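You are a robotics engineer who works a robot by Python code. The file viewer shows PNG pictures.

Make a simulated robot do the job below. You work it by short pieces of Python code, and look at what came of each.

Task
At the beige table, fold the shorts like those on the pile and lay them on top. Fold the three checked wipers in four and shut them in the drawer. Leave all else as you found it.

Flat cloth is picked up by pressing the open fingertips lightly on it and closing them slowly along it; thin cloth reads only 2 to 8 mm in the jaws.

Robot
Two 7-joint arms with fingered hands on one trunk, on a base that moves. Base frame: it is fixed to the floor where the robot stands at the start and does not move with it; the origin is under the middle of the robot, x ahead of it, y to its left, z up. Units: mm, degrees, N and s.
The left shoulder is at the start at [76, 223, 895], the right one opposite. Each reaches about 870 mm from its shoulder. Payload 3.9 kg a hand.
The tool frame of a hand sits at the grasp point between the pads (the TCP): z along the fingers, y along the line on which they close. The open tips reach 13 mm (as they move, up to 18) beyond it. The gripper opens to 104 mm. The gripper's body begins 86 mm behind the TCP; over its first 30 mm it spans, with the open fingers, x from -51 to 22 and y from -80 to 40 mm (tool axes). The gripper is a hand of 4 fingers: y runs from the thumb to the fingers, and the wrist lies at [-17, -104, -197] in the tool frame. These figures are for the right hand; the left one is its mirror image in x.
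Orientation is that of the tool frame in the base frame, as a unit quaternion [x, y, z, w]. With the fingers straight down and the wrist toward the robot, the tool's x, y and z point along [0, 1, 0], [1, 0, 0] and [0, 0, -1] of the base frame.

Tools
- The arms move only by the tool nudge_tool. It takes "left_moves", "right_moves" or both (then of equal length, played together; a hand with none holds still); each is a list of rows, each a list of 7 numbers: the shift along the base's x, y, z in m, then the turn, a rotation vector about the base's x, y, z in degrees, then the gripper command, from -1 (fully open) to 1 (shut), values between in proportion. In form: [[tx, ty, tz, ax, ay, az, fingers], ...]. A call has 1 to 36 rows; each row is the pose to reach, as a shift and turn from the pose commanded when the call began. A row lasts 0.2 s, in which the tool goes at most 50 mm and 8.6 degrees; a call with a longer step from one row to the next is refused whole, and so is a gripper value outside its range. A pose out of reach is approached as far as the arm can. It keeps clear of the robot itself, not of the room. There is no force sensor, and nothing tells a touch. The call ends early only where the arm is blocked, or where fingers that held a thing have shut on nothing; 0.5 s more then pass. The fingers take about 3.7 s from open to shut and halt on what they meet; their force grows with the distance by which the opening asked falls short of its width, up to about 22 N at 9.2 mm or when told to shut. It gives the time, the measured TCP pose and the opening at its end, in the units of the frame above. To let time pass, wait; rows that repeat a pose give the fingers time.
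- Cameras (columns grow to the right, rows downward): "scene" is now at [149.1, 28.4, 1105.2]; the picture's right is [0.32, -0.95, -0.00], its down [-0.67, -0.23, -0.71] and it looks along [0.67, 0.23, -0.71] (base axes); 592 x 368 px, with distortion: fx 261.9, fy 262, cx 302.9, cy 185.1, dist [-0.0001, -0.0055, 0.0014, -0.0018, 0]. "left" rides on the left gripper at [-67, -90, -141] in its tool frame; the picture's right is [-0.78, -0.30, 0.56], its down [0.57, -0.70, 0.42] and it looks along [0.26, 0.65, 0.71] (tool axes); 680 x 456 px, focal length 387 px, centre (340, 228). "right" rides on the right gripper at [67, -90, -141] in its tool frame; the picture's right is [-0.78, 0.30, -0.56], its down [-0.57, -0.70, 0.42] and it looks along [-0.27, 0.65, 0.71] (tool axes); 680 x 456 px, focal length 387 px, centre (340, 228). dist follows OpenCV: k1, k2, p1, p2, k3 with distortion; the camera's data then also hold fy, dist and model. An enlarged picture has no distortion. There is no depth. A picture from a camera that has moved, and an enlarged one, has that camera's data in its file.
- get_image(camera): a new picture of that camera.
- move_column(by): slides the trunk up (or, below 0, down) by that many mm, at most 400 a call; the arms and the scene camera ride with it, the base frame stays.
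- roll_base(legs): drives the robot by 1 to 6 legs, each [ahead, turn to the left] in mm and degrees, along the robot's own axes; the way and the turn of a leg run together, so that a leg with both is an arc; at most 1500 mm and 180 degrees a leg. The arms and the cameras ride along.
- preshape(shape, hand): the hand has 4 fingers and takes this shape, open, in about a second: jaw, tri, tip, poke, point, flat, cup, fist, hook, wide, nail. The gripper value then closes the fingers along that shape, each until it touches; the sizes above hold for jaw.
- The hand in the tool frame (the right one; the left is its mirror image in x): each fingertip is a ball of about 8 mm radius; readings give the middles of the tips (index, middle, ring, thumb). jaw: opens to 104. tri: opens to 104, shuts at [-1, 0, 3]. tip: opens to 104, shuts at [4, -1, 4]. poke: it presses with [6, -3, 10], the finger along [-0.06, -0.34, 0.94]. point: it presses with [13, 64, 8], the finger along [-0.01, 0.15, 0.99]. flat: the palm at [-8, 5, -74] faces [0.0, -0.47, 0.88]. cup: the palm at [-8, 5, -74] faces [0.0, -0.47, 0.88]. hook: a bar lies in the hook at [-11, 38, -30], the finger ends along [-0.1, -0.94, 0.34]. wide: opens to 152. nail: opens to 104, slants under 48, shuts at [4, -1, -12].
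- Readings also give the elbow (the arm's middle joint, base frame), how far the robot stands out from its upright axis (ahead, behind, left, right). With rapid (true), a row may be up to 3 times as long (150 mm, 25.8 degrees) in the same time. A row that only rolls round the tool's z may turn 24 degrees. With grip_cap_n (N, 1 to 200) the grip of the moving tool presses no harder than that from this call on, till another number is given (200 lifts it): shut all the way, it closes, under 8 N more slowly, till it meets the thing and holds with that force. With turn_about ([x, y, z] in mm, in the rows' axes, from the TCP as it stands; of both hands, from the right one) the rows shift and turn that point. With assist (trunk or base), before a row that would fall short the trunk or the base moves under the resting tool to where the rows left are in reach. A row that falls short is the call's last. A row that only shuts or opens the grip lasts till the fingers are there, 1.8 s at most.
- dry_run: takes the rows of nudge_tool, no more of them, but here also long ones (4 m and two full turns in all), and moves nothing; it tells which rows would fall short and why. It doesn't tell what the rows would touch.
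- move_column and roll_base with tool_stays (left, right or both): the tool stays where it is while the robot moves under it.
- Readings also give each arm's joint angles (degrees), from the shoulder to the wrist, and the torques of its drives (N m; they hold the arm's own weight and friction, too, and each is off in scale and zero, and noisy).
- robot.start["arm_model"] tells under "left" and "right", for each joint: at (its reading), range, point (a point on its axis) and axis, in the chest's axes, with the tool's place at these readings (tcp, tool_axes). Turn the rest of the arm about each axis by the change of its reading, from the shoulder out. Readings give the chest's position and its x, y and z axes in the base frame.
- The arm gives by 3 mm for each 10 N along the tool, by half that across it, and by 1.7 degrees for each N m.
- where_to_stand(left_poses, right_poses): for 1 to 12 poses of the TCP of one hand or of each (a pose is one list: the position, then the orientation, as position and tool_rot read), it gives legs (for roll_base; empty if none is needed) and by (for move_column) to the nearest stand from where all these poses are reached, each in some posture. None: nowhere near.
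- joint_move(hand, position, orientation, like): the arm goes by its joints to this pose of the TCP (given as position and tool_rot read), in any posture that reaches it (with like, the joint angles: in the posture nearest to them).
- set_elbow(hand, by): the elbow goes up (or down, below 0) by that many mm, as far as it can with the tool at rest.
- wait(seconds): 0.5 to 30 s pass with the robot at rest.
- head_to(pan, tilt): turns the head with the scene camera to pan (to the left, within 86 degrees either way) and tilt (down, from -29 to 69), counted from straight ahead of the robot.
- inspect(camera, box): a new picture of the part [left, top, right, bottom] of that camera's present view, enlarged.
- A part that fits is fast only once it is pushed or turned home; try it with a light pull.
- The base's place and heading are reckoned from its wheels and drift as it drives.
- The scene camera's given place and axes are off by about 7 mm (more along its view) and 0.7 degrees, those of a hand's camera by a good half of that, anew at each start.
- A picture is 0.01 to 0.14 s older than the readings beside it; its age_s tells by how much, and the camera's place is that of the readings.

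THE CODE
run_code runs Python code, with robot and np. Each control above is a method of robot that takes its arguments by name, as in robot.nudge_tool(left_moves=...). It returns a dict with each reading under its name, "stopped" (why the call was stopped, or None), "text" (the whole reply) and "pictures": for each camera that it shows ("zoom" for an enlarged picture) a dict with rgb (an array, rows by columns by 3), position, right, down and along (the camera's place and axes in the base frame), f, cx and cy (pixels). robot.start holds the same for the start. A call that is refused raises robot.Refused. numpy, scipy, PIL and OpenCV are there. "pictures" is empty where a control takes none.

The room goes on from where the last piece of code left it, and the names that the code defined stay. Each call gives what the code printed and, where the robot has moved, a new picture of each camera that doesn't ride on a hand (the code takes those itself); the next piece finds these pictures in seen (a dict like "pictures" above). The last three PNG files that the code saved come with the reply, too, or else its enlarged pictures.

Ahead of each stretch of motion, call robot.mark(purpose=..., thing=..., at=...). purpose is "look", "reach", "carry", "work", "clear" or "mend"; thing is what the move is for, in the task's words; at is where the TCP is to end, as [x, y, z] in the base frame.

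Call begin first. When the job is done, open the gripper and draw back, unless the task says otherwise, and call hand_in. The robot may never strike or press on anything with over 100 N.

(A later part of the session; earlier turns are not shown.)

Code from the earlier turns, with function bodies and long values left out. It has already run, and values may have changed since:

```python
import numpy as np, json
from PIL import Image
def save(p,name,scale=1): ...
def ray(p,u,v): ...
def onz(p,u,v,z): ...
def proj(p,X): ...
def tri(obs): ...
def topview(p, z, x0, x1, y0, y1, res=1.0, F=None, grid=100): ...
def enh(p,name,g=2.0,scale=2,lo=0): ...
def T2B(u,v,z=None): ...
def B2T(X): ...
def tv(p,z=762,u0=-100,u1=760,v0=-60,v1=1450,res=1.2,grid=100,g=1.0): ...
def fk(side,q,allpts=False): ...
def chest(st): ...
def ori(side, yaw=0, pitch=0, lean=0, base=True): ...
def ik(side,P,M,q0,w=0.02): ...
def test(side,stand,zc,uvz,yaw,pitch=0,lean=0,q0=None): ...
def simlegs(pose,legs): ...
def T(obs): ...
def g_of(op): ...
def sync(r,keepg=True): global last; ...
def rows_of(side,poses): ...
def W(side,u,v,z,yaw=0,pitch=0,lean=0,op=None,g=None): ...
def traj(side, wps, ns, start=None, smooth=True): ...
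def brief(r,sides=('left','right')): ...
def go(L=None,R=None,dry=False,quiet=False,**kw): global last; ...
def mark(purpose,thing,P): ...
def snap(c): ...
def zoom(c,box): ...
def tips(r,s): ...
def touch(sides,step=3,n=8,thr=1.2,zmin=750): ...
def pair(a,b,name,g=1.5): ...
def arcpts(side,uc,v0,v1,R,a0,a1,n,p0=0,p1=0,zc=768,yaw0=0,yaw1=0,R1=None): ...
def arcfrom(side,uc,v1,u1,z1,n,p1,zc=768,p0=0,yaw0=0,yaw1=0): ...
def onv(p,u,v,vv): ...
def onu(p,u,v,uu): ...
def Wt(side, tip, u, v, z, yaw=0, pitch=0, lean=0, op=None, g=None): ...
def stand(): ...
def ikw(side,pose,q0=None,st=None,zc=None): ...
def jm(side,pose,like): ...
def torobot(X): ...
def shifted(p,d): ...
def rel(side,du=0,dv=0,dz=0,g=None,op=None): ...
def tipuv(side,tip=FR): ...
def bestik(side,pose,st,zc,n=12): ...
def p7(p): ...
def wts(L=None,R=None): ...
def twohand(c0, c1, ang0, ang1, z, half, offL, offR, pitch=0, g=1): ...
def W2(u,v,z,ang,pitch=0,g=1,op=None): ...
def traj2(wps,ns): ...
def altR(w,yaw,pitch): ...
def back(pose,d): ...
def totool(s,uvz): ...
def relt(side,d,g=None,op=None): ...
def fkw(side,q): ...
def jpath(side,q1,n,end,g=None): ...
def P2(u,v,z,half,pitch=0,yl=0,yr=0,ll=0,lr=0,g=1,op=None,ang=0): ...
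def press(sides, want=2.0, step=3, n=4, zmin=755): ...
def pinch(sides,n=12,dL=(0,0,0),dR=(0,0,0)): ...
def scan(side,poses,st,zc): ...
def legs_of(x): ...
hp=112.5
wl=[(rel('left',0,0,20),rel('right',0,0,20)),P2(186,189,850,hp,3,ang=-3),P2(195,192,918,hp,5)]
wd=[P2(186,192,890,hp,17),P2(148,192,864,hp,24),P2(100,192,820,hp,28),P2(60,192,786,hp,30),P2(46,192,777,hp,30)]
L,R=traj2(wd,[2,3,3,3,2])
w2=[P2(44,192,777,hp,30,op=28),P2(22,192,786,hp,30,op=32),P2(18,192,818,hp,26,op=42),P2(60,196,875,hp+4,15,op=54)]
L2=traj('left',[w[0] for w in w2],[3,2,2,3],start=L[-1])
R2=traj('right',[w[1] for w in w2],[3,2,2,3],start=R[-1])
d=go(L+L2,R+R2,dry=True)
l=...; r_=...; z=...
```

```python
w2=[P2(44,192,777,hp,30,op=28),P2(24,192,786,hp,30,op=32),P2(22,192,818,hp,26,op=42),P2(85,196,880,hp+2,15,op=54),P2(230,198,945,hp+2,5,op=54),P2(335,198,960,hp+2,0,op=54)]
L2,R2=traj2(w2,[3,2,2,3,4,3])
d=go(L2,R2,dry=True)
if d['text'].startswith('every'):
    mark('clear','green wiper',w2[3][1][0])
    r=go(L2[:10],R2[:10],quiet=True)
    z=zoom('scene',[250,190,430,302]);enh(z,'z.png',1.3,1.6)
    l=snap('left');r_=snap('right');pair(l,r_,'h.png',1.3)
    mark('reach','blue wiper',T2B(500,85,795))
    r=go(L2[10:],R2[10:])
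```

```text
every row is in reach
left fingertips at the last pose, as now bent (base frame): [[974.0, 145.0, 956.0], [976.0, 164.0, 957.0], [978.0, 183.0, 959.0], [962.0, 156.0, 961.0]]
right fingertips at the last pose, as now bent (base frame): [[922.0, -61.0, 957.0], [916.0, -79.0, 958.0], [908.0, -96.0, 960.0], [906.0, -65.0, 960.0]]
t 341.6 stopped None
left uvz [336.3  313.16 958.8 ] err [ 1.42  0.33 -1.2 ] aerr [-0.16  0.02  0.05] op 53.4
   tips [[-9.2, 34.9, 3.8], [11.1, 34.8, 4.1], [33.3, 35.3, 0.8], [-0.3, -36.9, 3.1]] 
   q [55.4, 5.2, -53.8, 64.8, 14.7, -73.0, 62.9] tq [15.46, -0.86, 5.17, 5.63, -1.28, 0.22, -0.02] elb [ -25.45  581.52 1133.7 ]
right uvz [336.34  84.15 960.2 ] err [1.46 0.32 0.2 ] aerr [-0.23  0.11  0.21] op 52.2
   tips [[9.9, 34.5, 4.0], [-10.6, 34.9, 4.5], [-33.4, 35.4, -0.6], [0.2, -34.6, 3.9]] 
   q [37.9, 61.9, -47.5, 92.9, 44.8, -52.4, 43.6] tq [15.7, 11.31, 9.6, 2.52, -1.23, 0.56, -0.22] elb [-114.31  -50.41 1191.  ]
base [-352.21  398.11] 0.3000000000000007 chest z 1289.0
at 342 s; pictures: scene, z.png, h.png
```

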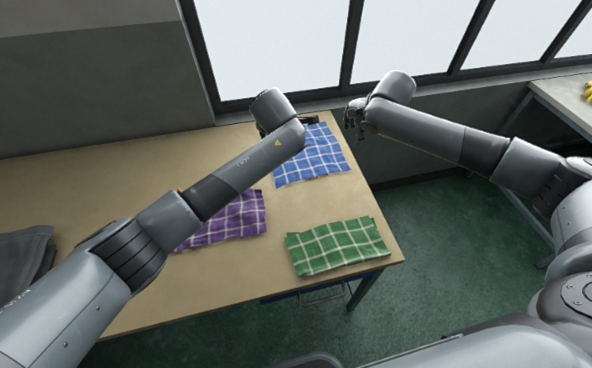

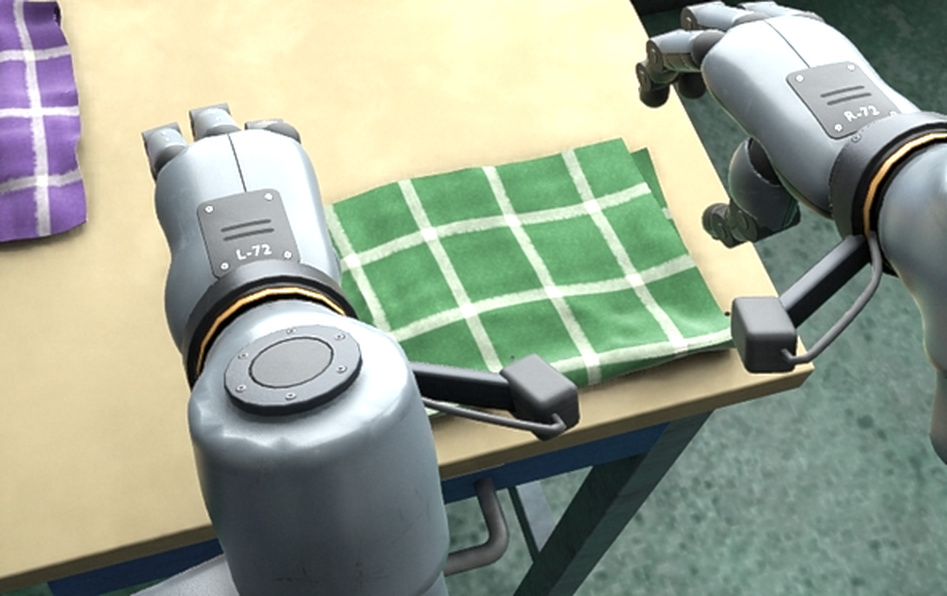

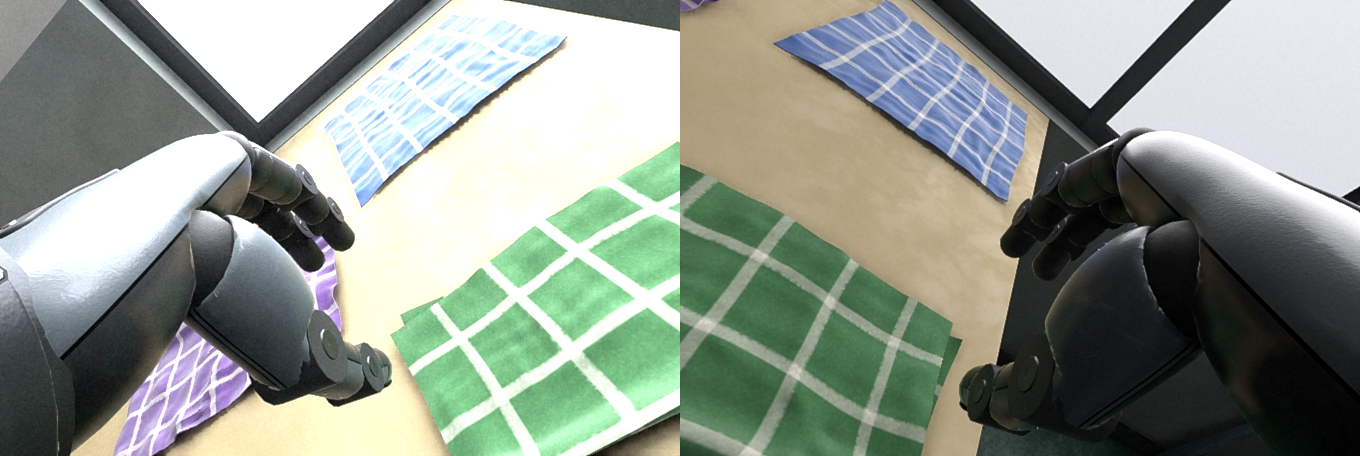

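```python
s=snap('scene');zs=zoom('scene',[240,110,410,290])
Image.fromarray(tv(zs,760,-30,700,0,420,0.8,50,1.2)).save('tv0.png')
r=robot.roll_base(legs=[[130,0]]);sync(r);print(r['text'].split('clock:')[0])
r=robot.move_column(by=-140);sync(r);print(r['text'].split('clock:')[0]);brief(r)
l=snap('left');r_=snap('right')
a=tv(l,755,330,670,20,370,0.6,50,1.0);b=tv(r_,755,330,670,20,370,0.6,50,1.2)
Image.fromarray(np.hstack([a,b])).save('tv.png')
```

```text
t 345.8 stopped None
left uvz [466.18 312.81 818.4 ] err [0. 0. 0.] aerr [0. 0. 0.] op 53.4
   tips [[-9.2, 34.9, 3.8], [11.1, 34.8, 4.1], [33.3, 35.3, 0.8], [-0.3, -36.9, 3.1]] 
   q [57.5, 3.6, -53.9, 59.2, 16.6, -70.3, 61.9] tq [15.96, -1.22, 4.81, 5.08, -1.27, 0.3, 0.02] elb [ 109.66  572.36 1002.1 ]
right uvz [466.61  84.72 820.4 ] err [0. 0. 0.] aerr [0. 0. 0.] op 52.2
   tips [[9.9, 34.5, 4.0], [-10.6, 34.9, 4.5], [-33.4, 35.4, -0.6], [0.2, -34.6, 3.9]] 
   q [40.1, 59.3, -48.6, 88.5, 46.0, -52.2, 41.6] tq [16.39, 10.29, 9.15, 2.01, -1.29, 0.66, -0.21] elb [  29.28  -40.31 1048.  ]
base [-220.2   397.46] 0.3000000000000007 chest z 1146.4
at 346 s; pictures: scene, tv0.png, tv.png
```

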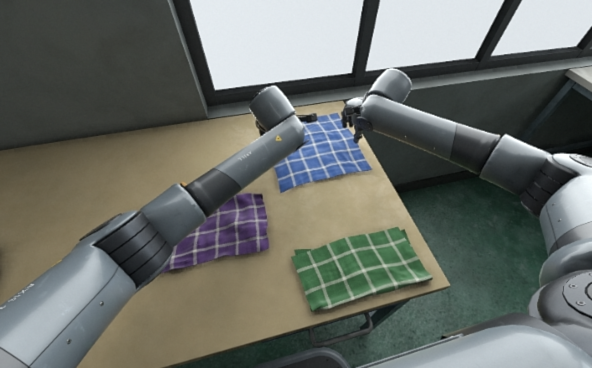

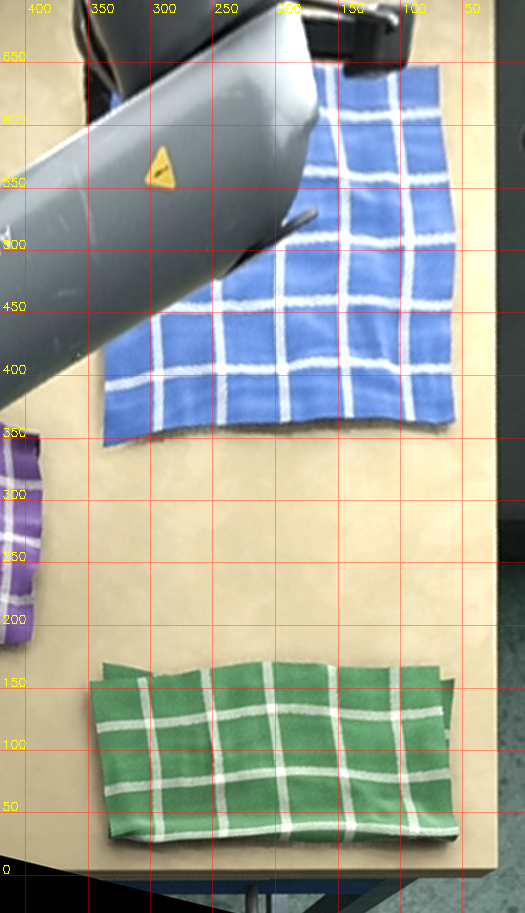

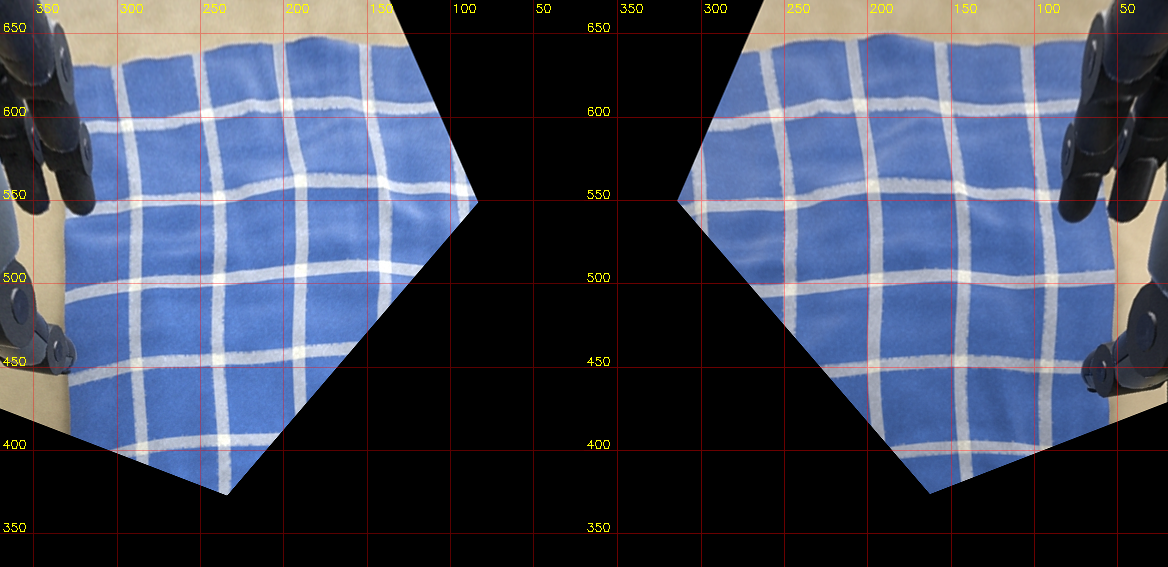

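```python
pL=W('left',494,305,766,2,0,0,op=54);pR=W('right',501,79,766,1,0,0,op=54)
L=traj('left',[W('left',492,305,780,2,0,0,op=54),pL],[3,2]);R=traj('right',[W('right',499,79,780,1,0,0,op=54),pR],[3,2])
d=go(L,R,dry=True)
if d['text'].startswith('every'):
    mark('reach','blue wiper',pR[0])
    r=go(L,R)
    press(['left','right'],want=3.0)
    l=snap('left');r_=snap('right')
    pair(l,r_,'h.png',1.3)
```

```text
every row is in reach
left fingertips at the last pose, as now bent (base frame): [[1149.0, 94.0, 763.0], [1153.0, 114.0, 763.0], [1158.0, 136.0, 766.0], [1081.0, 118.0, 764.0]]
right fingertips at the last pose, as now bent (base frame): [[1106.0, -108.0, 762.0], [1102.0, -129.0, 762.0], [1097.0, -150.0, 766.0], [1036.0, -103.0, 763.0]]
t 347.3 stopped None
left uvz [493.85 304.84 766.7 ] err [-0.18 -0.12  0.7 ] aerr [-0.14  0.18 -0.07] op 53.4
   tips [[-10.1, 33.7, 3.6], [11.1, 34.8, 4.1], [33.3, 35.3, 0.8], [-0.3, -36.9, 3.1]] 
   q [66.1, -4.8, -64.9, 32.9, 26.7, -55.0, 65.7] tq [14.96, 0.74, 3.02, 3.04, -0.83, -0.04, 0.01] elb [ 110.25  518.87 1031.  ]
right uvz [501.07  79.33 766.7 ] err [0.14 0.3  0.7 ] aerr [-0.07  0.09  0.11] op 52.2
   tips [[9.9, 34.5, 4.0], [-10.6, 34.9, 4.5], [-33.4, 35.4, -0.6], [0.2, -34.6, 3.9]] 
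   q [43.8, 49.7, -52.2, 70.8, 47.4, -44.8, 34.0] tq [16.18, 9.92, 7.41, 2.5, -0.83, 0.35, -0.2] elb [  58.08   -2.21 1028.1 ]
base [-220.29  397.43] 0.20000000000000107 chest z 1146.8
left cmd z 763.0 meas 766.3
right cmd z 763.0 meas 766.4
at 348 s; pictures: scene, h.png
```

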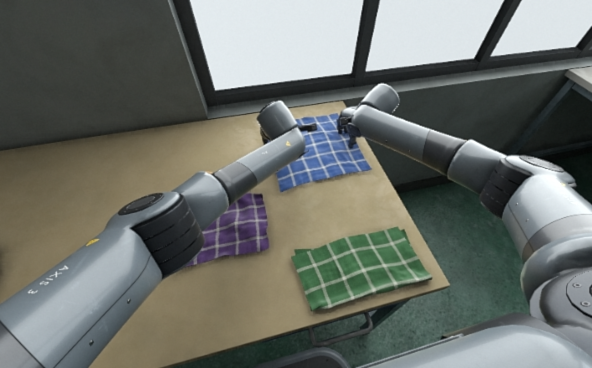

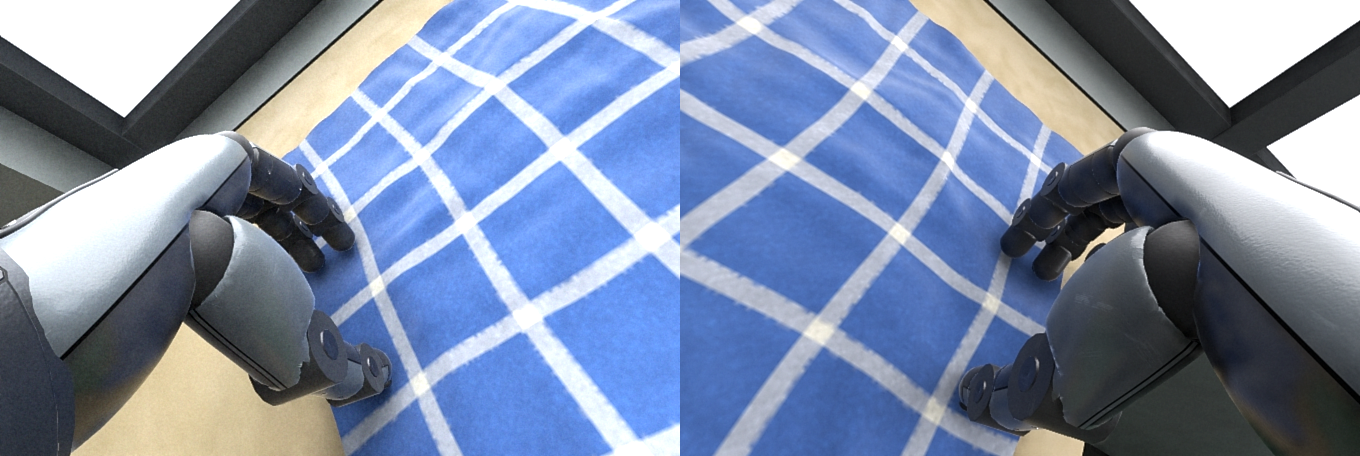

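```python
mark('work','blue wiper',T2B(215,80,778))
r=pinch(['left','right'],12)
l=snap('left');r_=snap('right')
pair(l,r_,'h.png',1.3)
hp=113.7
wl=[(rel('left',0,0,20),rel('right',0,0,20)),P2(470,192,860,hp,3,ang=1),P2(410,192,915,hp,7),P2(372,192,914,hp,11)]
wd=[P2(355,192,890,hp,17),P2(317,192,864,hp,24),P2(269,192,820,hp,28),P2(229,192,786,hp,30),P2(215,192,777,hp,30)]
L,R=traj2(wl+wd,[2,3,3,2,2,3,3,3,2])
d=go(L,R,dry=True)
```

```text
{'left': 7.2, 'right': 5.8}
every row is in reach
left fingertips at the last pose, as now bent (base frame): [[856.0, 167.0, 781.0], [858.0, 186.0, 781.0], [859.0, 205.0, 782.0], [844.0, 177.0, 779.0]]
right fingertips at the last pose, as now bent (base frame): [[802.0, -38.0, 779.0], [798.0, -56.0, 779.0], [790.0, -73.0, 780.0], [792.0, -43.0, 779.0]]
at 353 s; pictures: scene, h.png
```

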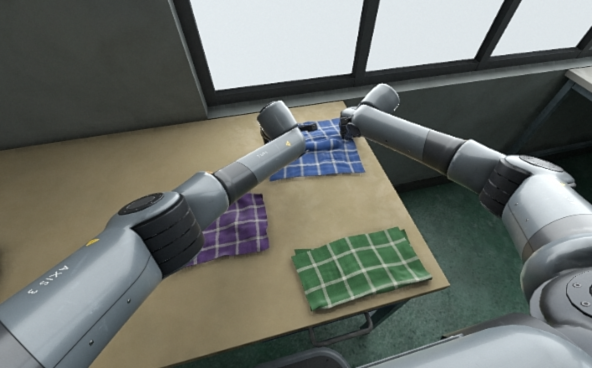

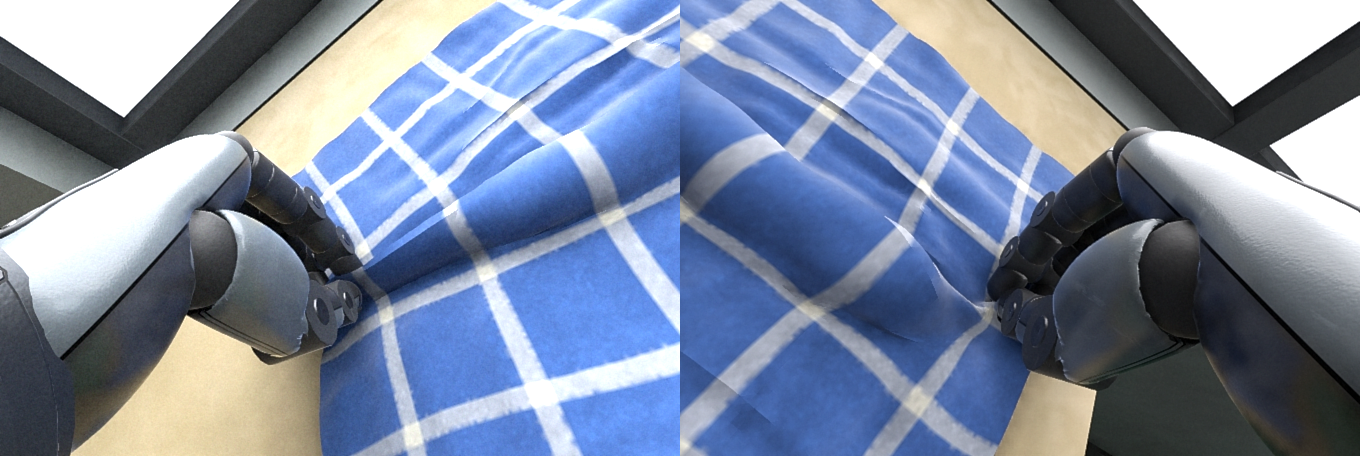

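```python
print(last['right_fingertips'],last['left_fingertips'])
r=go(L[:3],R[:3])
l=snap('left');r_=snap('right')
pair(l,r_,'h.png',1.4)
```

```text
[[7.0, 8.2, 2.9], [-10.7, 8.0, 2.2], [-29.6, 5.6, -0.6], [0.1, 1.8, -2.4]] [[-8.0, 12.0, 3.9], [11.8, 9.9, 2.6], [29.7, 6.6, 0.4], [-1.1, -0.6, -0.6]]
t 354.7 stopped stopped in row 3 (right hand): the held thing left the tool; the commanded pose is now the measured one
left uvz [489.95 305.22 803.4 ] err [ 0.05  0.08 -1.02] aerr [ 0.11  0.01 -0.14] op 5.3
   tips [[-8.4, 11.1, 4.3], [11.8, 9.9, 2.6], [30.4, 6.4, 0.8], [-1.5, -2.1, 0.1]] 
   q [67.1, 3.5, -68.6, 48.3, 29.1, -61.8, 69.7] tq [16.9, 1.38, 5.02, 3.2, -1.29, 0.05, 0.02] elb [ 126.86  555.86 1038.1 ]
right uvz [496.62  78.55 803.6 ] err [ 0.14 -0.36 -0.82] aerr [-0.1   0.28  0.11] op 0.0
   tips [[7.6, 7.1, 4.7], [-10.5, 4.8, 4.0], [-29.7, 4.0, -0.6], [0.2, -2.8, 2.1]] 
   q [43.5, 54.1, -50.2, 78.0, 47.5, -48.3, 35.9] tq [18.26, 10.1, 8.9, 2.27, -1.14, 0.63, -0.22] elb [  49.95  -18.7  1041.  ]
base [-220.29  397.43] 0.3000000000000007 chest z 1146.8
clock: 354.7
left_position: [1112.3, 111.5, 803.4]
left_tool_rot: [0.778, 0.628, 0.006, 0.006]
left_opening: 5.3
left_shape: jaw
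left_fingertips: [[-8.4, 11.1, 4.3], [11.8, 9.9, 2.6], [30.4, 6.4, 0.8], [-1.5, -2.1, 0.1]]
left_joint angles: [67.1, 3.5, -68.6, 48.3, 29.1, -61.8, 69.7]
left_joint torques: [16.9, 1.38, 5.02, 3.2, -1.29, 0.05, 0.02]
left_elbow: [818.9, 441.0, 1038.1]
right_position: [1065.1, -110.3, 803.6]
right_tool_rot: [0.78, 0.625, 0.003, 0.006]
right_opening: 0.0
right_shape: jaw
right_fingertips: [[7.6, 7.1, 4.7], [-10.5, 4.8, 4.0], [-29.7, 4.0, -0.6], [0.2, -2.8, 2.1]]
right_joint angles: [43.5, 54.1, -50.2, 78.0, 47.5, -48.3, 35.9]
right_joint torques: [18.26, 10.1, 8.9, 2.27, -1.14, 0.63, -0.22]
right_elbow: [608.1, -99.0, 1041.0]
left joints allow a turn about the tool's z of: [60.0, -20.0]
right joints allow a turn about the tool's z of: [50.0, -60.0]
trunk travel left (down, up): [-600.0, 340.0]
robot x, y, heading: [444.1, 369.3, -13.4]
stands out: [760.0, 240.0, 290.0, 490.0]
chest position: [446.1, 368.9, 1146.8]
chest axes: [[0.9726, -0.2325, -0.0005], [0.2325, 0.9726, 0.0005], [0.0004, -0.0006, 1.0]]
head pan, tilt: [-14.1, 52.0]
stopped in row 3 (right hand): the held thing left the tool; the commanded pose is now the measured one
at 355 s; pictures: scene, h.png
```

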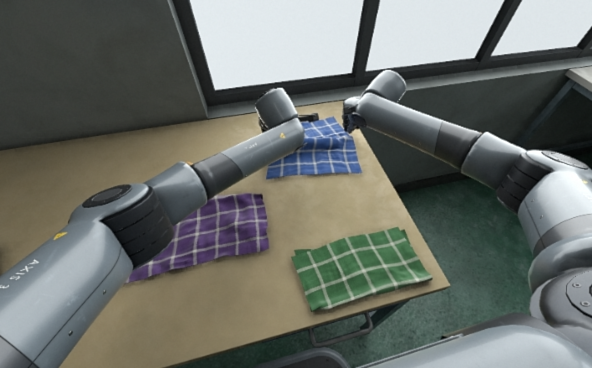

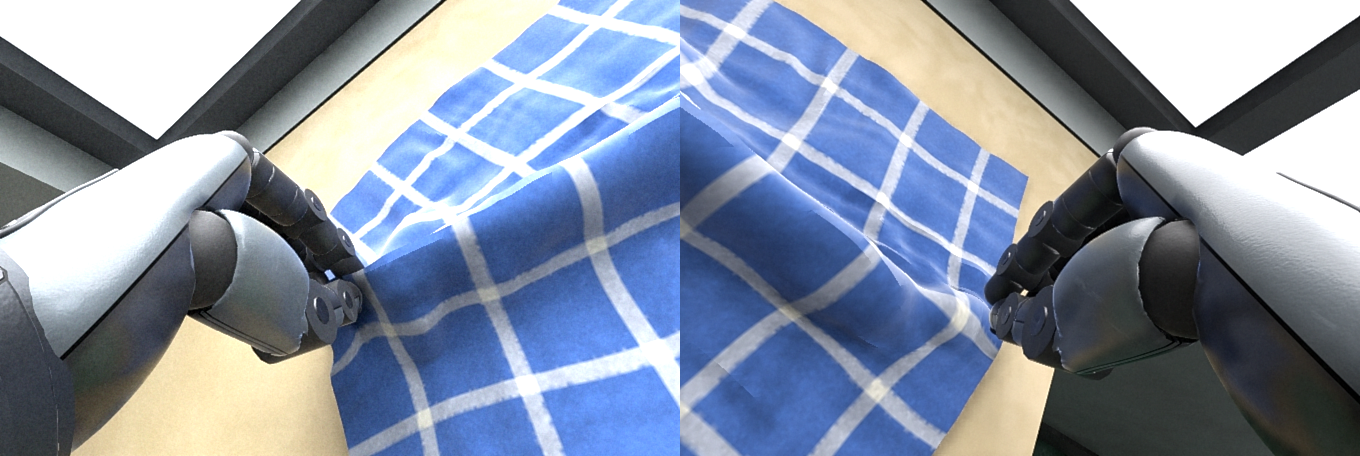

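```python
zs=zoom('scene',[290,105,380,185]);enh(zs,'z.png',1.2,2)
a=tv(zs,762,350,660,20,330,0.55,50,1.1);b=tv(r_,756,350,660,20,330,0.55,50,1.3)
Image.fromarray(np.hstack([a,b])).save('tv.png')
z2=zoom('right',[150,180,400,400]);enh(z2,'z2.png',1.5,1.5)
```

```text
at 355 s; pictures: z.png, tv.png, z2.png
```

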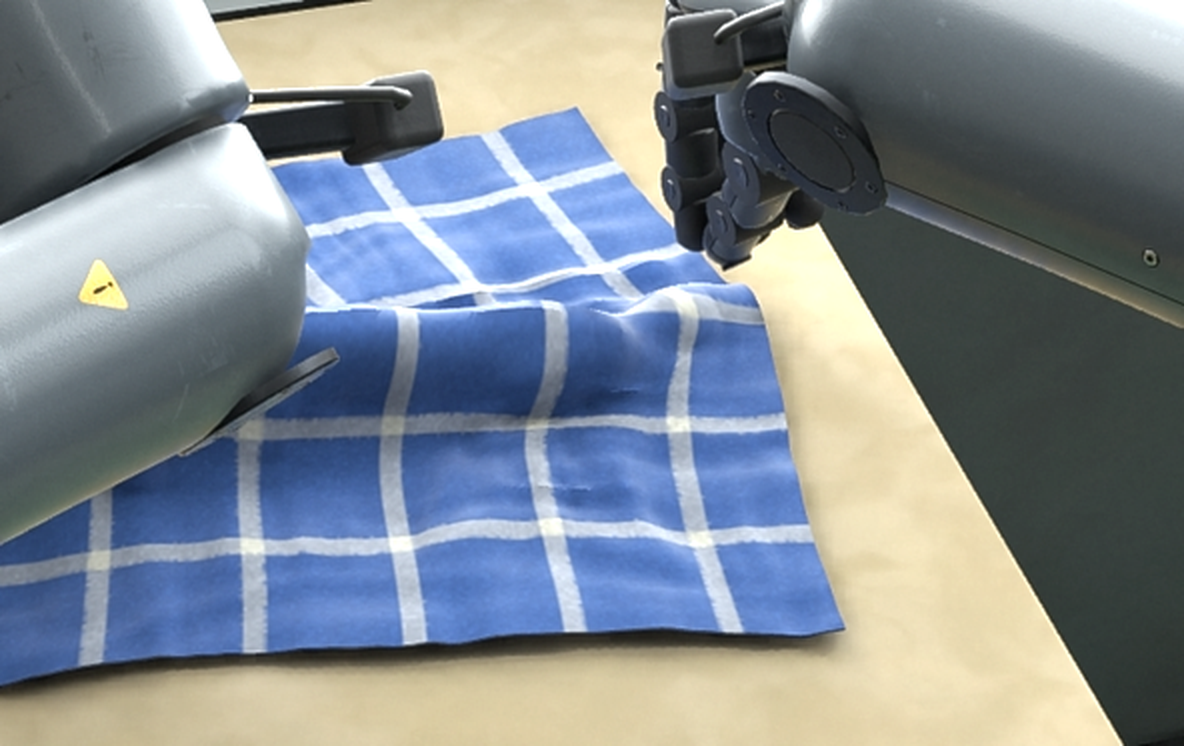

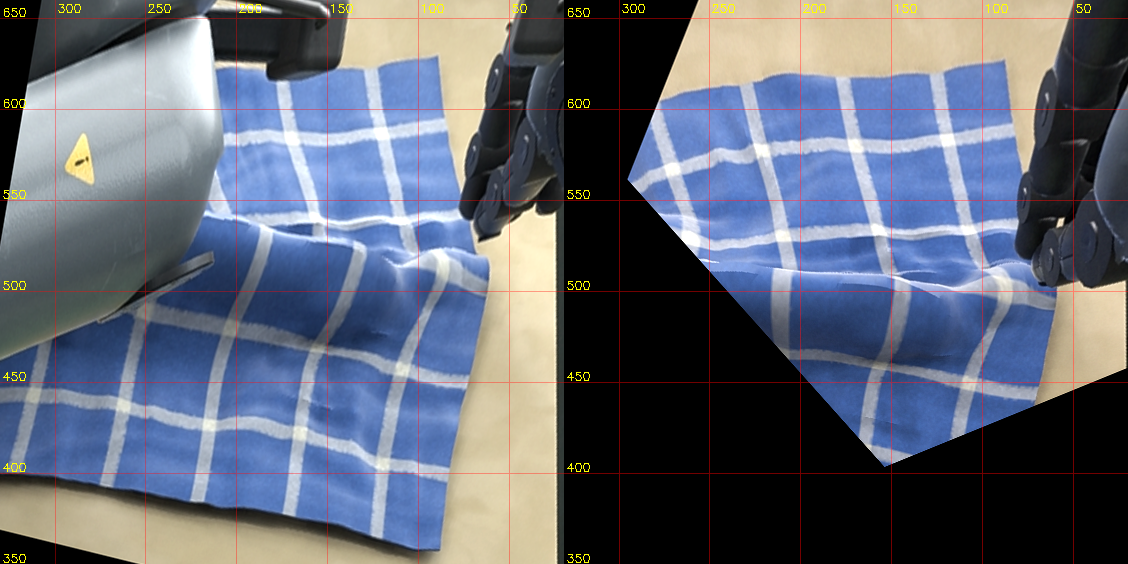

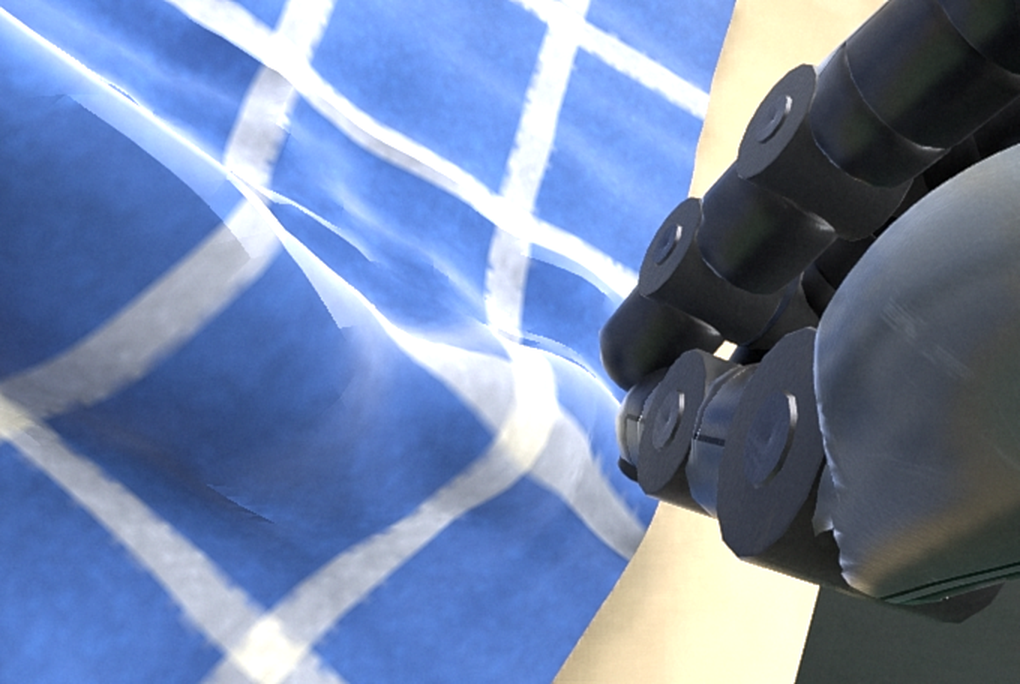

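```python
for a,b in [((530,420),(682,305)),((265,650),(680,425)),((518,222),(600,268))]: print(T([(z2,*a,1.5),(zs,*b,2)]))
pR=W('right',491,97,765,0,0,0,op=54)
R=traj('right',[W('right',493,90,800,0,0,0,op=40),W('right',491,97,786,0,0,0,op=54),W('right',491,97,775,0,0,0,op=54),pR],[6,3,2,2])
L=traj('left',[W('left',492,305,790,2,0,0,g=1)],[13])
d=go(L,R,dry=True)
mark('mend','blue wiper',pR[0])
r=go(L,R)
press(['right'],want=3.0)
l=snap('left');r_=snap('right')
pair(l,r_,'h.png',1.4)
```

```text
(array([484.94,  99.15, 788.74]), array([1.8, 1.8]))
(array([445.79, 112.23, 772.73]), array([1.2, 1.2]))
(array([524.5 , 112.4 , 772.89]), array([3.1, 3.1]))
every row is in reach
left fingertips at the last pose, as now bent (base frame): [[1124.0, 100.0, 788.0], [1126.0, 119.0, 789.0], [1126.0, 139.0, 792.0], [1112.0, 110.0, 792.0]]
right fingertips at the last pose, as now bent (base frame): [[1073.0, -85.0, 762.0], [1066.0, -102.0, 763.0], [1061.0, -121.0, 767.0], [1061.0, -90.0, 765.0]]
t 358.8 stopped None
left uvz [492.08 304.51 792.4 ] err [-0.04 -0.5   2.4 ] aerr [-0.07  0.09  0.09] op 5.3
   tips [[-8.4, 11.1, 4.3], [11.8, 9.9, 2.6], [30.4, 6.4, 0.8], [-1.5, -2.1, 0.1]] 
   q [67.7, 0.9, -68.6, 42.9, 30.7, -59.8, 68.5] tq [17.52, 0.99, 4.59, 2.9, -1.16, 0.13, -0.02] elb [ 123.1   542.59 1038.9 ]
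right uvz [491.16  97.19 766.1 ] err [0.2  0.15 1.1 ] aerr [-0.22 -0.46  0.05] op 53.5
   tips [[10.2, 34.9, 3.8], [-10.5, 35.1, 3.8], [-33.2, 34.7, 0.1], [-0.2, -35.7, 2.2]] 
   q [41.5, 50.0, -51.5, 75.8, 42.1, -46.5, 40.0] tq [15.62, 9.4, 7.44, 2.92, -0.83, 0.43, -0.22] elb [  49.85   -6.48 1020.9 ]
base [-220.29  397.43] 0.3000000000000007 chest z 1146.8
right cmd z 762.6 meas 766.4
at 360 s; pictures: scene, h.png
```

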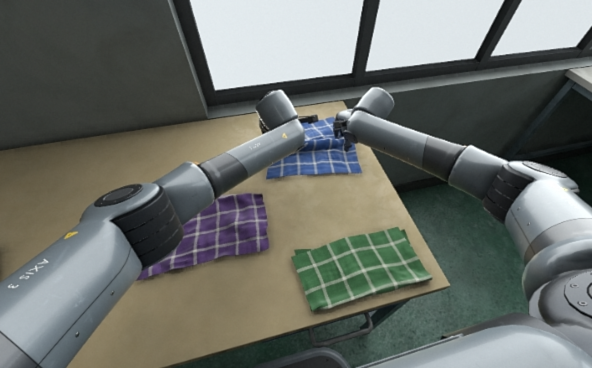

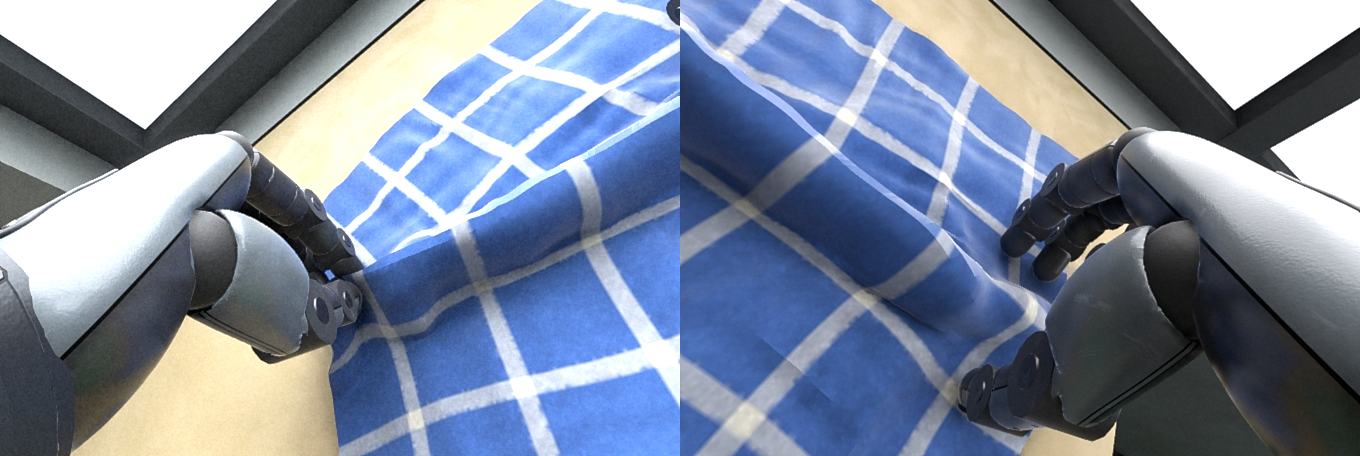

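```python
r=pinch(['right'],12)
print(last['right_fingertips'])
l=snap('left');r_=snap('right')
pair(l,r_,'h.png',1.4)
```

```text
{'right': 5.2}
[[7.8, 9.8, 2.1], [-10.9, 10.1, 2.6], [-30.1, 5.8, 0.7], [0.2, -2.0, 0.0]]
at 364 s; pictures: scene, h.png
```

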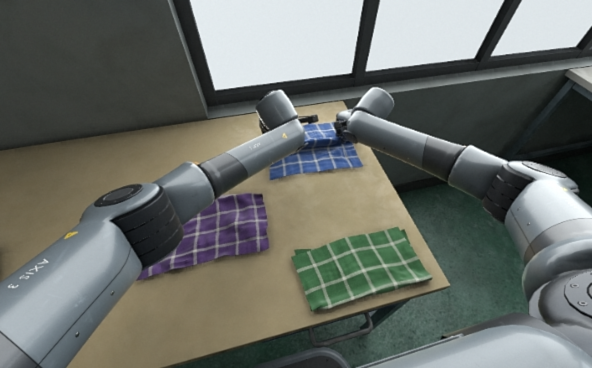

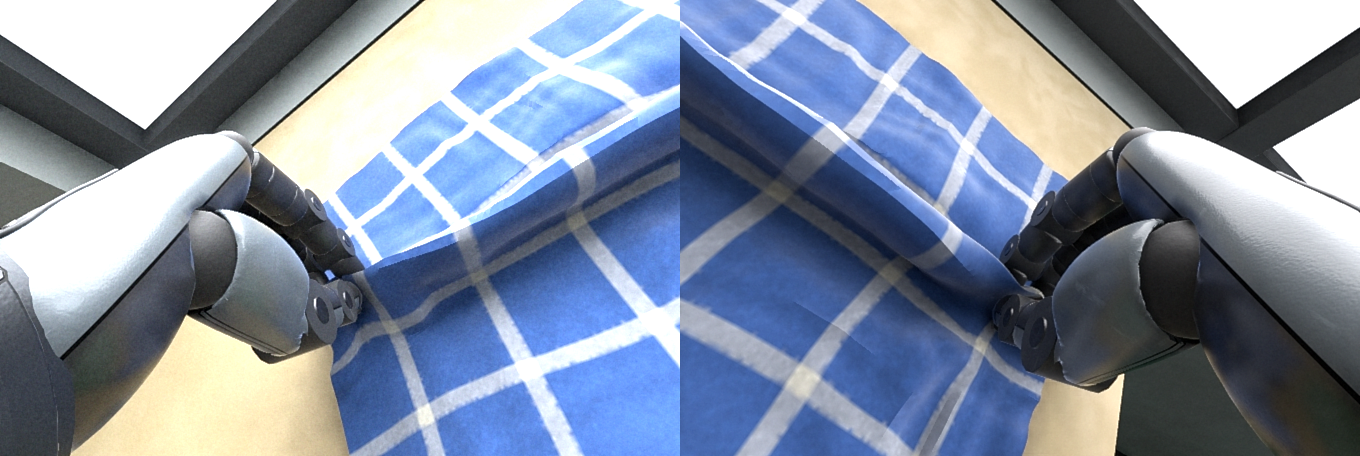

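```python
hp=105.5;vc=200
wl=[(W('left',490,305,802,1,0,0,g=1),W('right',490,96,795,0,0,0,g=1)),P2(470,vc,862,hp,3),P2(410,vc,915,hp,7),P2(372,vc,914,hp,11)]
L,R=traj2(wl,[3,3,3,2])
d=go(L,R,dry=True)
mark('work','blue wiper',T2B(215,95,778))
r=go(L,R)
l=snap('left');r_=snap('right')
pair(l,r_,'h.png',1.5)
z=zoom('scene',[250,110,410,210]);enh(z,'z.png',1.5,1.6)
```

```text
every row is in reach
left fingertips at the last pose, as now bent (base frame): [[1007.0, 129.0, 914.0], [1011.0, 148.0, 915.0], [1011.0, 167.0, 917.0], [996.0, 139.0, 917.0]]
right fingertips at the last pose, as now bent (base frame): [[960.0, -60.0, 915.0], [956.0, -78.0, 915.0], [947.0, -95.0, 916.0], [946.0, -64.0, 915.0]]
t 367.1 stopped None
left uvz [372.78 305.79 915.9 ] err [0.83 0.1  1.9 ] aerr [-0.06 -0.03 -0.1 ] op 5.3
   tips [[-8.4, 11.1, 4.3], [11.8, 9.9, 2.6], [30.4, 6.4, 0.8], [-1.1, -1.6, -0.8]] 
   q [59.9, 20.4, -66.7, 98.5, 15.3, -88.8, 81.2] tq [14.43, -0.26, 7.92, 3.5, -1.29, -0.01, -0.07] elb [ 124.74  649.01 1023.1 ]
right uvz [372.59  94.64 914.1 ] err [ 0.6  -0.01  0.1 ] aerr [-0.07 -0.02 -0.01] op 4.8
   tips [[7.8, 9.8, 2.1], [-10.9, 10.1, 2.6], [-30.1, 5.1, 1.4], [0.2, -2.0, 0.0]] 
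   q [19.9, 81.1, -33.7, 122.6, 34.6, -51.2, 61.1] tq [12.25, 11.0, 9.4, 1.2, -1.21, 0.35, -0.28] elb [ -67.88 -101.98 1103.  ]
base [-220.2   397.46] 0.3000000000000007 chest z 1146.3
at 368 s; pictures: scene, h.png, z.png
```

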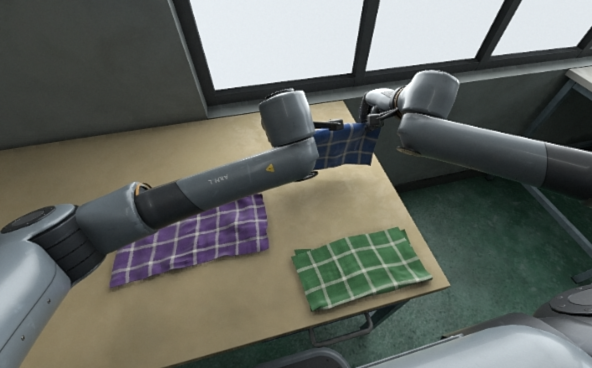

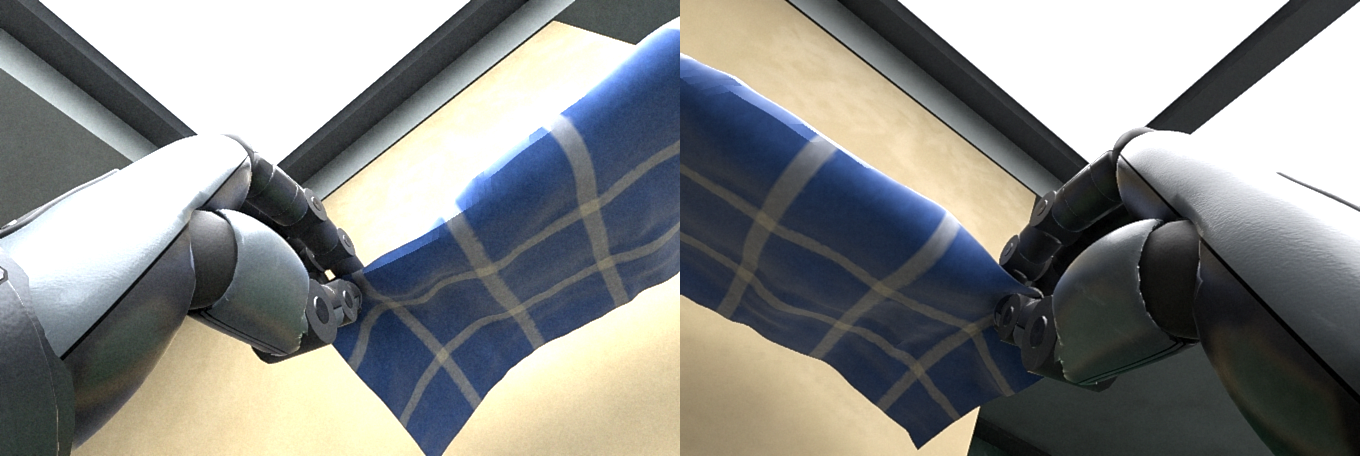

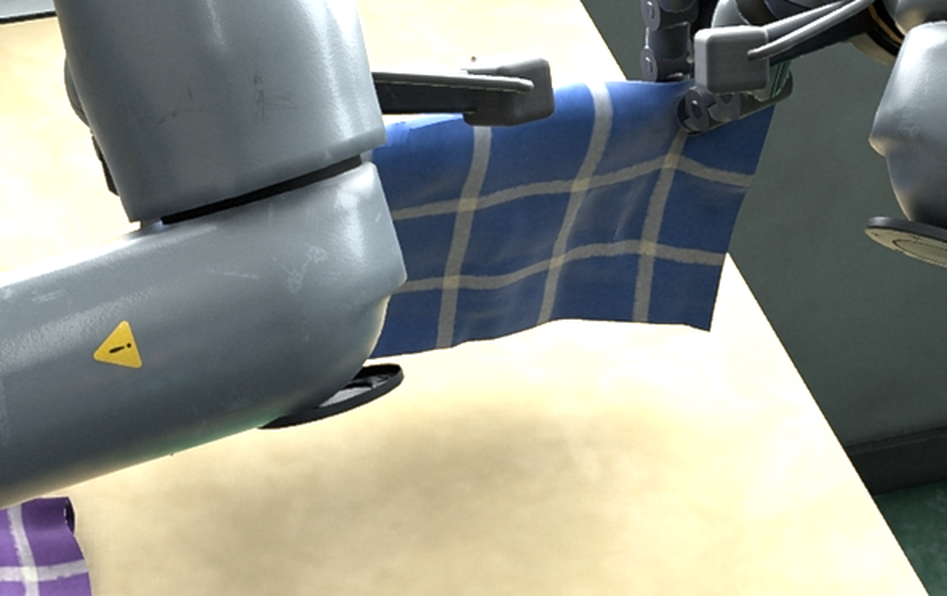

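```python
print(T([(z,710,330,1.6),(r_,238,448,1)]))
print(T([(z,640,322,1.6),(r_,207,409,1)]))
print(T([(z,543,323,1.6),(r_,137,357,1)]))
print(T([(z,443,348,1.6),(r_,43,318,1),(l,622,304,1)]))
print(B2T(onz(l,432,458,788)),B2T(onz(l,477,401,785)),B2T(onz(l,540,346,785)))
```

```text
(array([338.23,  80.49, 810.9 ]), array([1.3, 1.3]))
(array([351.17, 107.09, 808.54]), array([3.9, 3.9]))
(array([357.95, 153.83, 811.21]), array([3.7, 3.7]))
(array([359.26, 201.74, 806.09]), array([3.4, 6.2, 4.3]))
[344.73 338.59 788.  ] [363.22 298.47 785.  ] [374.61 247.85 785.  ]
at 368 s; pictures: none, as the robot has not moved
```

```python
hp=106.5
wd=[P2(368,vc,892,hp,22),P2(345,vc,877,hp,26),P2(308,vc,862,hp,28),P2(265,vc,822,hp,30),P2(228,vc,787,hp,30),P2(215,vc,777,hp,30)]
L,R=traj2(wd,[2,2,2,3,3,2])
d=go(L,R,dry=True)
if d['text'].startswith('every'):
    r=go(L,R)
    l=snap('left');r_=snap('right')
    pair(l,r_,'h.png',1.3)
    z=zoom('scene',[250,150,430,262]);enh(z,'z.png',1.2,1.6)
```

```text
every row is in reach
left fingertips at the last pose, as now bent (base frame): [[855.0, 167.0, 781.0], [858.0, 186.0, 782.0], [858.0, 205.0, 782.0], [844.0, 177.0, 780.0]]
right fingertips at the last pose, as now bent (base frame): [[807.0, -23.0, 781.0], [802.0, -42.0, 781.0], [793.0, -59.0, 780.0], [794.0, -28.0, 778.0]]
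t 372.3 stopped None
left uvz [215.16 306.79 779.3 ] err [0.23 0.24 2.3 ] aerr [-0.17  0.15 -0.05] op 3.4
   tips [[-8.0, 12.3, 4.8], [11.8, 9.9, 2.6], [30.5, 5.7, -0.4], [-1.4, -1.5, -0.4]] 
   q [42.3, 19.0, -96.4, 103.6, -26.4, -96.4, 106.5] tq [8.67, -2.62, 5.61, 5.47, -1.32, -0.44, -0.01] elb [ 57.34 665.41 939.  ]
right uvz [215.13  94.13 778.4 ] err [0.27 0.58 1.4 ] aerr [-0.25 -0.1  -0.15] op 4.8
   tips [[7.8, 9.8, 2.1], [-10.9, 10.1, 2.6], [-30.1, 5.1, 1.4], [0.2, -2.0, 0.0]] 
   q [-37.6, 47.3, -13.7, 121.2, -48.8, -20.8, 87.7] tq [1.44, 6.61, 5.63, 7.03, -0.65, 0.14, -0.19] elb [-291.2   -21.48  983.  ]
base [-220.2   397.46] 0.20000000000000107 chest z 1146.7
at 372 s; pictures: scene, h.png, z.png
```

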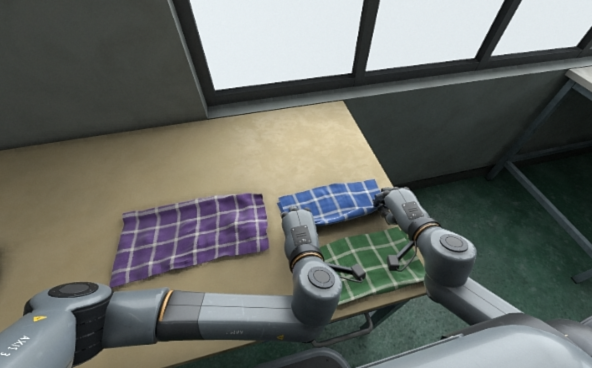

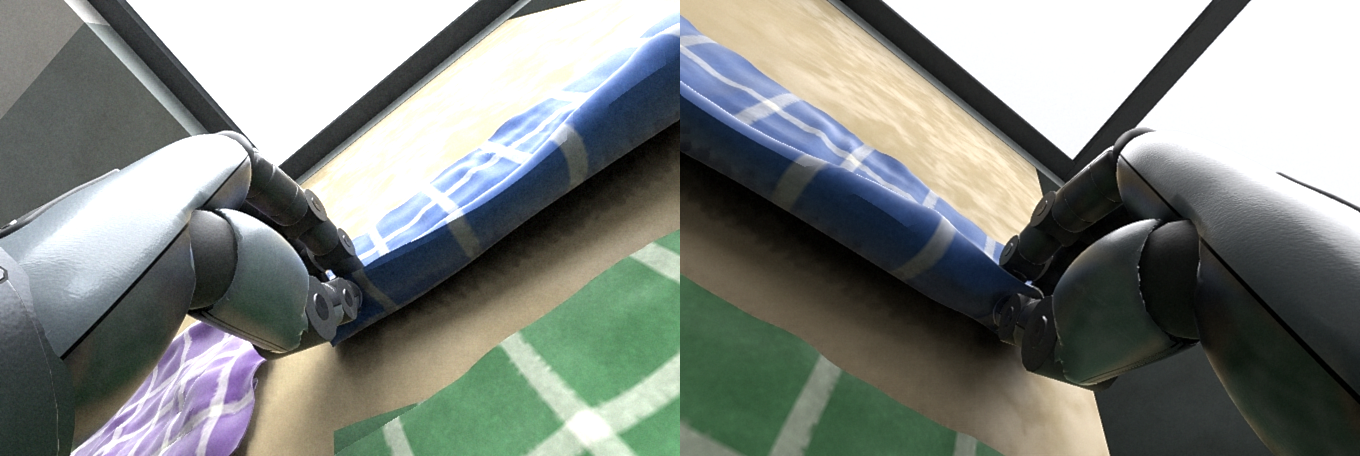

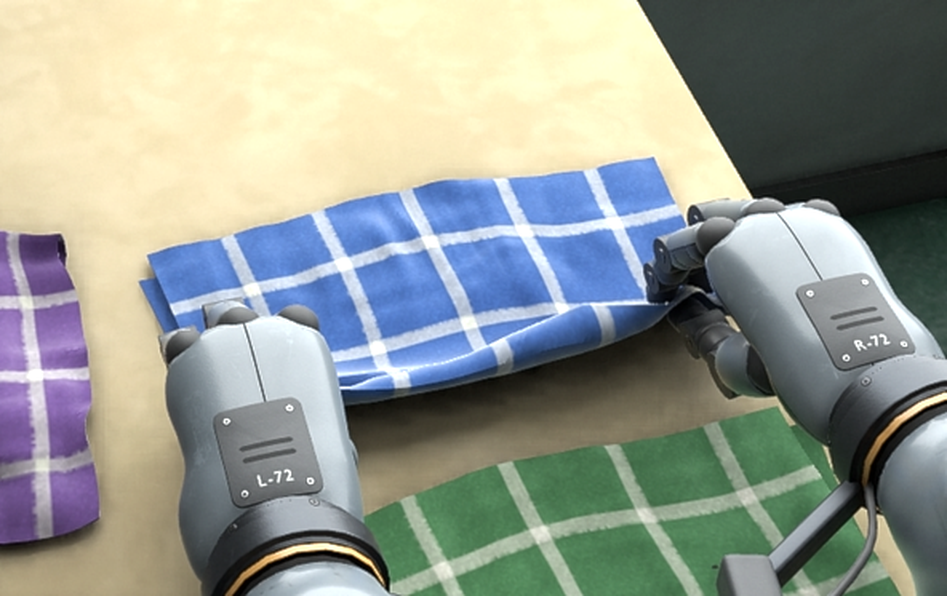

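```python
w2=[P2(213,vc,777,hp,30,op=28),P2(193,vc,787,hp,30,op=32),P2(192,vc,818,hp,26,op=42),
    (W('left',235,400,875,-15,15,0,op=54),W('right',205,110,870,0,25,0,op=54)),
    (W('left',275,600,890,-60,3,0,op=60),W('right',200,150,880,0,30,0,op=54))]
L2,R2=traj2(w2,[3,2,2,4,6])
d=go(L2,R2,dry=True)
if d['text'].startswith('every'):
    mark('clear','blue wiper',w2[-1][1][0])
    r=go(L2,R2)
    mark('reach','drawer',T2B(-15,240,655))
    r=robot.roll_base(legs=[[-190,0]]);sync(r);print(r['text'].split('clock:')[0]);brief(r)
s=snap('scene');enh(s,'s.png',1.3,2)
r_=snap('right');enh(r_,'h.png',1.8,1.5)
```

```text
every row is in reach
left fingertips at the last pose, as now bent (base frame): [[969.0, 434.0, 888.0], [987.0, 442.0, 890.0], [1004.0, 452.0, 892.0], [972.0, 449.0, 892.0]]
right fingertips at the last pose, as now bent (base frame): [[806.0, 35.0, 884.0], [801.0, 17.0, 884.0], [792.0, -1.0, 883.0], [792.0, 30.0, 881.0]]
t 377.5 stopped None
left uvz [275.46 600.32 892.4 ] err [0.52 0.2  2.4 ] aerr [-0.12 -0.05  0.03] op 59.8
   tips [[-9.4, 38.5, 4.3], [10.9, 37.2, 4.0], [32.9, 37.7, -0.3], [-0.1, -38.1, 3.1]] 
   q [66.0, 93.9, -78.1, 128.7, 102.7, -32.1, -19.3] tq [9.8, 4.52, 7.75, -0.26, -0.63, 0.49, 0.03] elb [ -43.02  890.03 1207.  ]
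right uvz [200.13 150.99 881.9 ] err [0.36 0.94 1.9 ] aerr [ 0.16  0.09 -0.06] op 53.2
   tips [[9.8, 35.1, 4.1], [-11.2, 34.4, 3.8], [-33.0, 35.7, 0.6], [-0.1, -36.4, 3.5]] 
   q [-37.4, 66.6, -16.8, 144.0, -35.1, -43.6, 86.1] tq [2.03, 6.74, 5.48, 6.51, -1.03, 0.12, -0.23] elb [-254.43  -79.42 1049.  ]
base [-220.2   397.46] 0.20000000000000107 chest z 1145.9

t 379.7 stopped None
left uvz [ 80.91 599.11 892.1 ] err [0. 0. 0.] aerr [0. 0. 0.] op 60.0
   tips [[-9.4, 38.5, 4.3], [10.9, 37.2, 4.0], [32.9, 37.7, -0.3], [-0.1, -38.1, 3.1]] 
   q [65.8, 96.5, -78.2, 131.9, 101.3, -31.0, -18.1] tq [9.49, 4.83, 7.59, -0.48, -0.47, 0.48, -0.06] elb [-251.4  890.7 1213. ]
right uvz [  7.8  151.25 882.5 ] err [0. 0. 0.] aerr [0. 0. 0.] op 53.4
   tips [[9.8, 35.1, 4.1], [-11.2, 34.4, 3.8], [-33.0, 35.7, 0.6], [-0.1, -36.4, 3.5]] 
   q [-41.1, 65.7, -15.2, 145.3, -38.2, -42.6, 86.9] tq [1.91, 6.7, 4.93, 6.64, -0.96, 0.05, -0.23] elb [-462.66  -77.69 1053.  ]
base [-411.87  394.99] 0.5000000000000018 chest z 1148.1
at 380 s; pictures: scene, s.png, h.png
```

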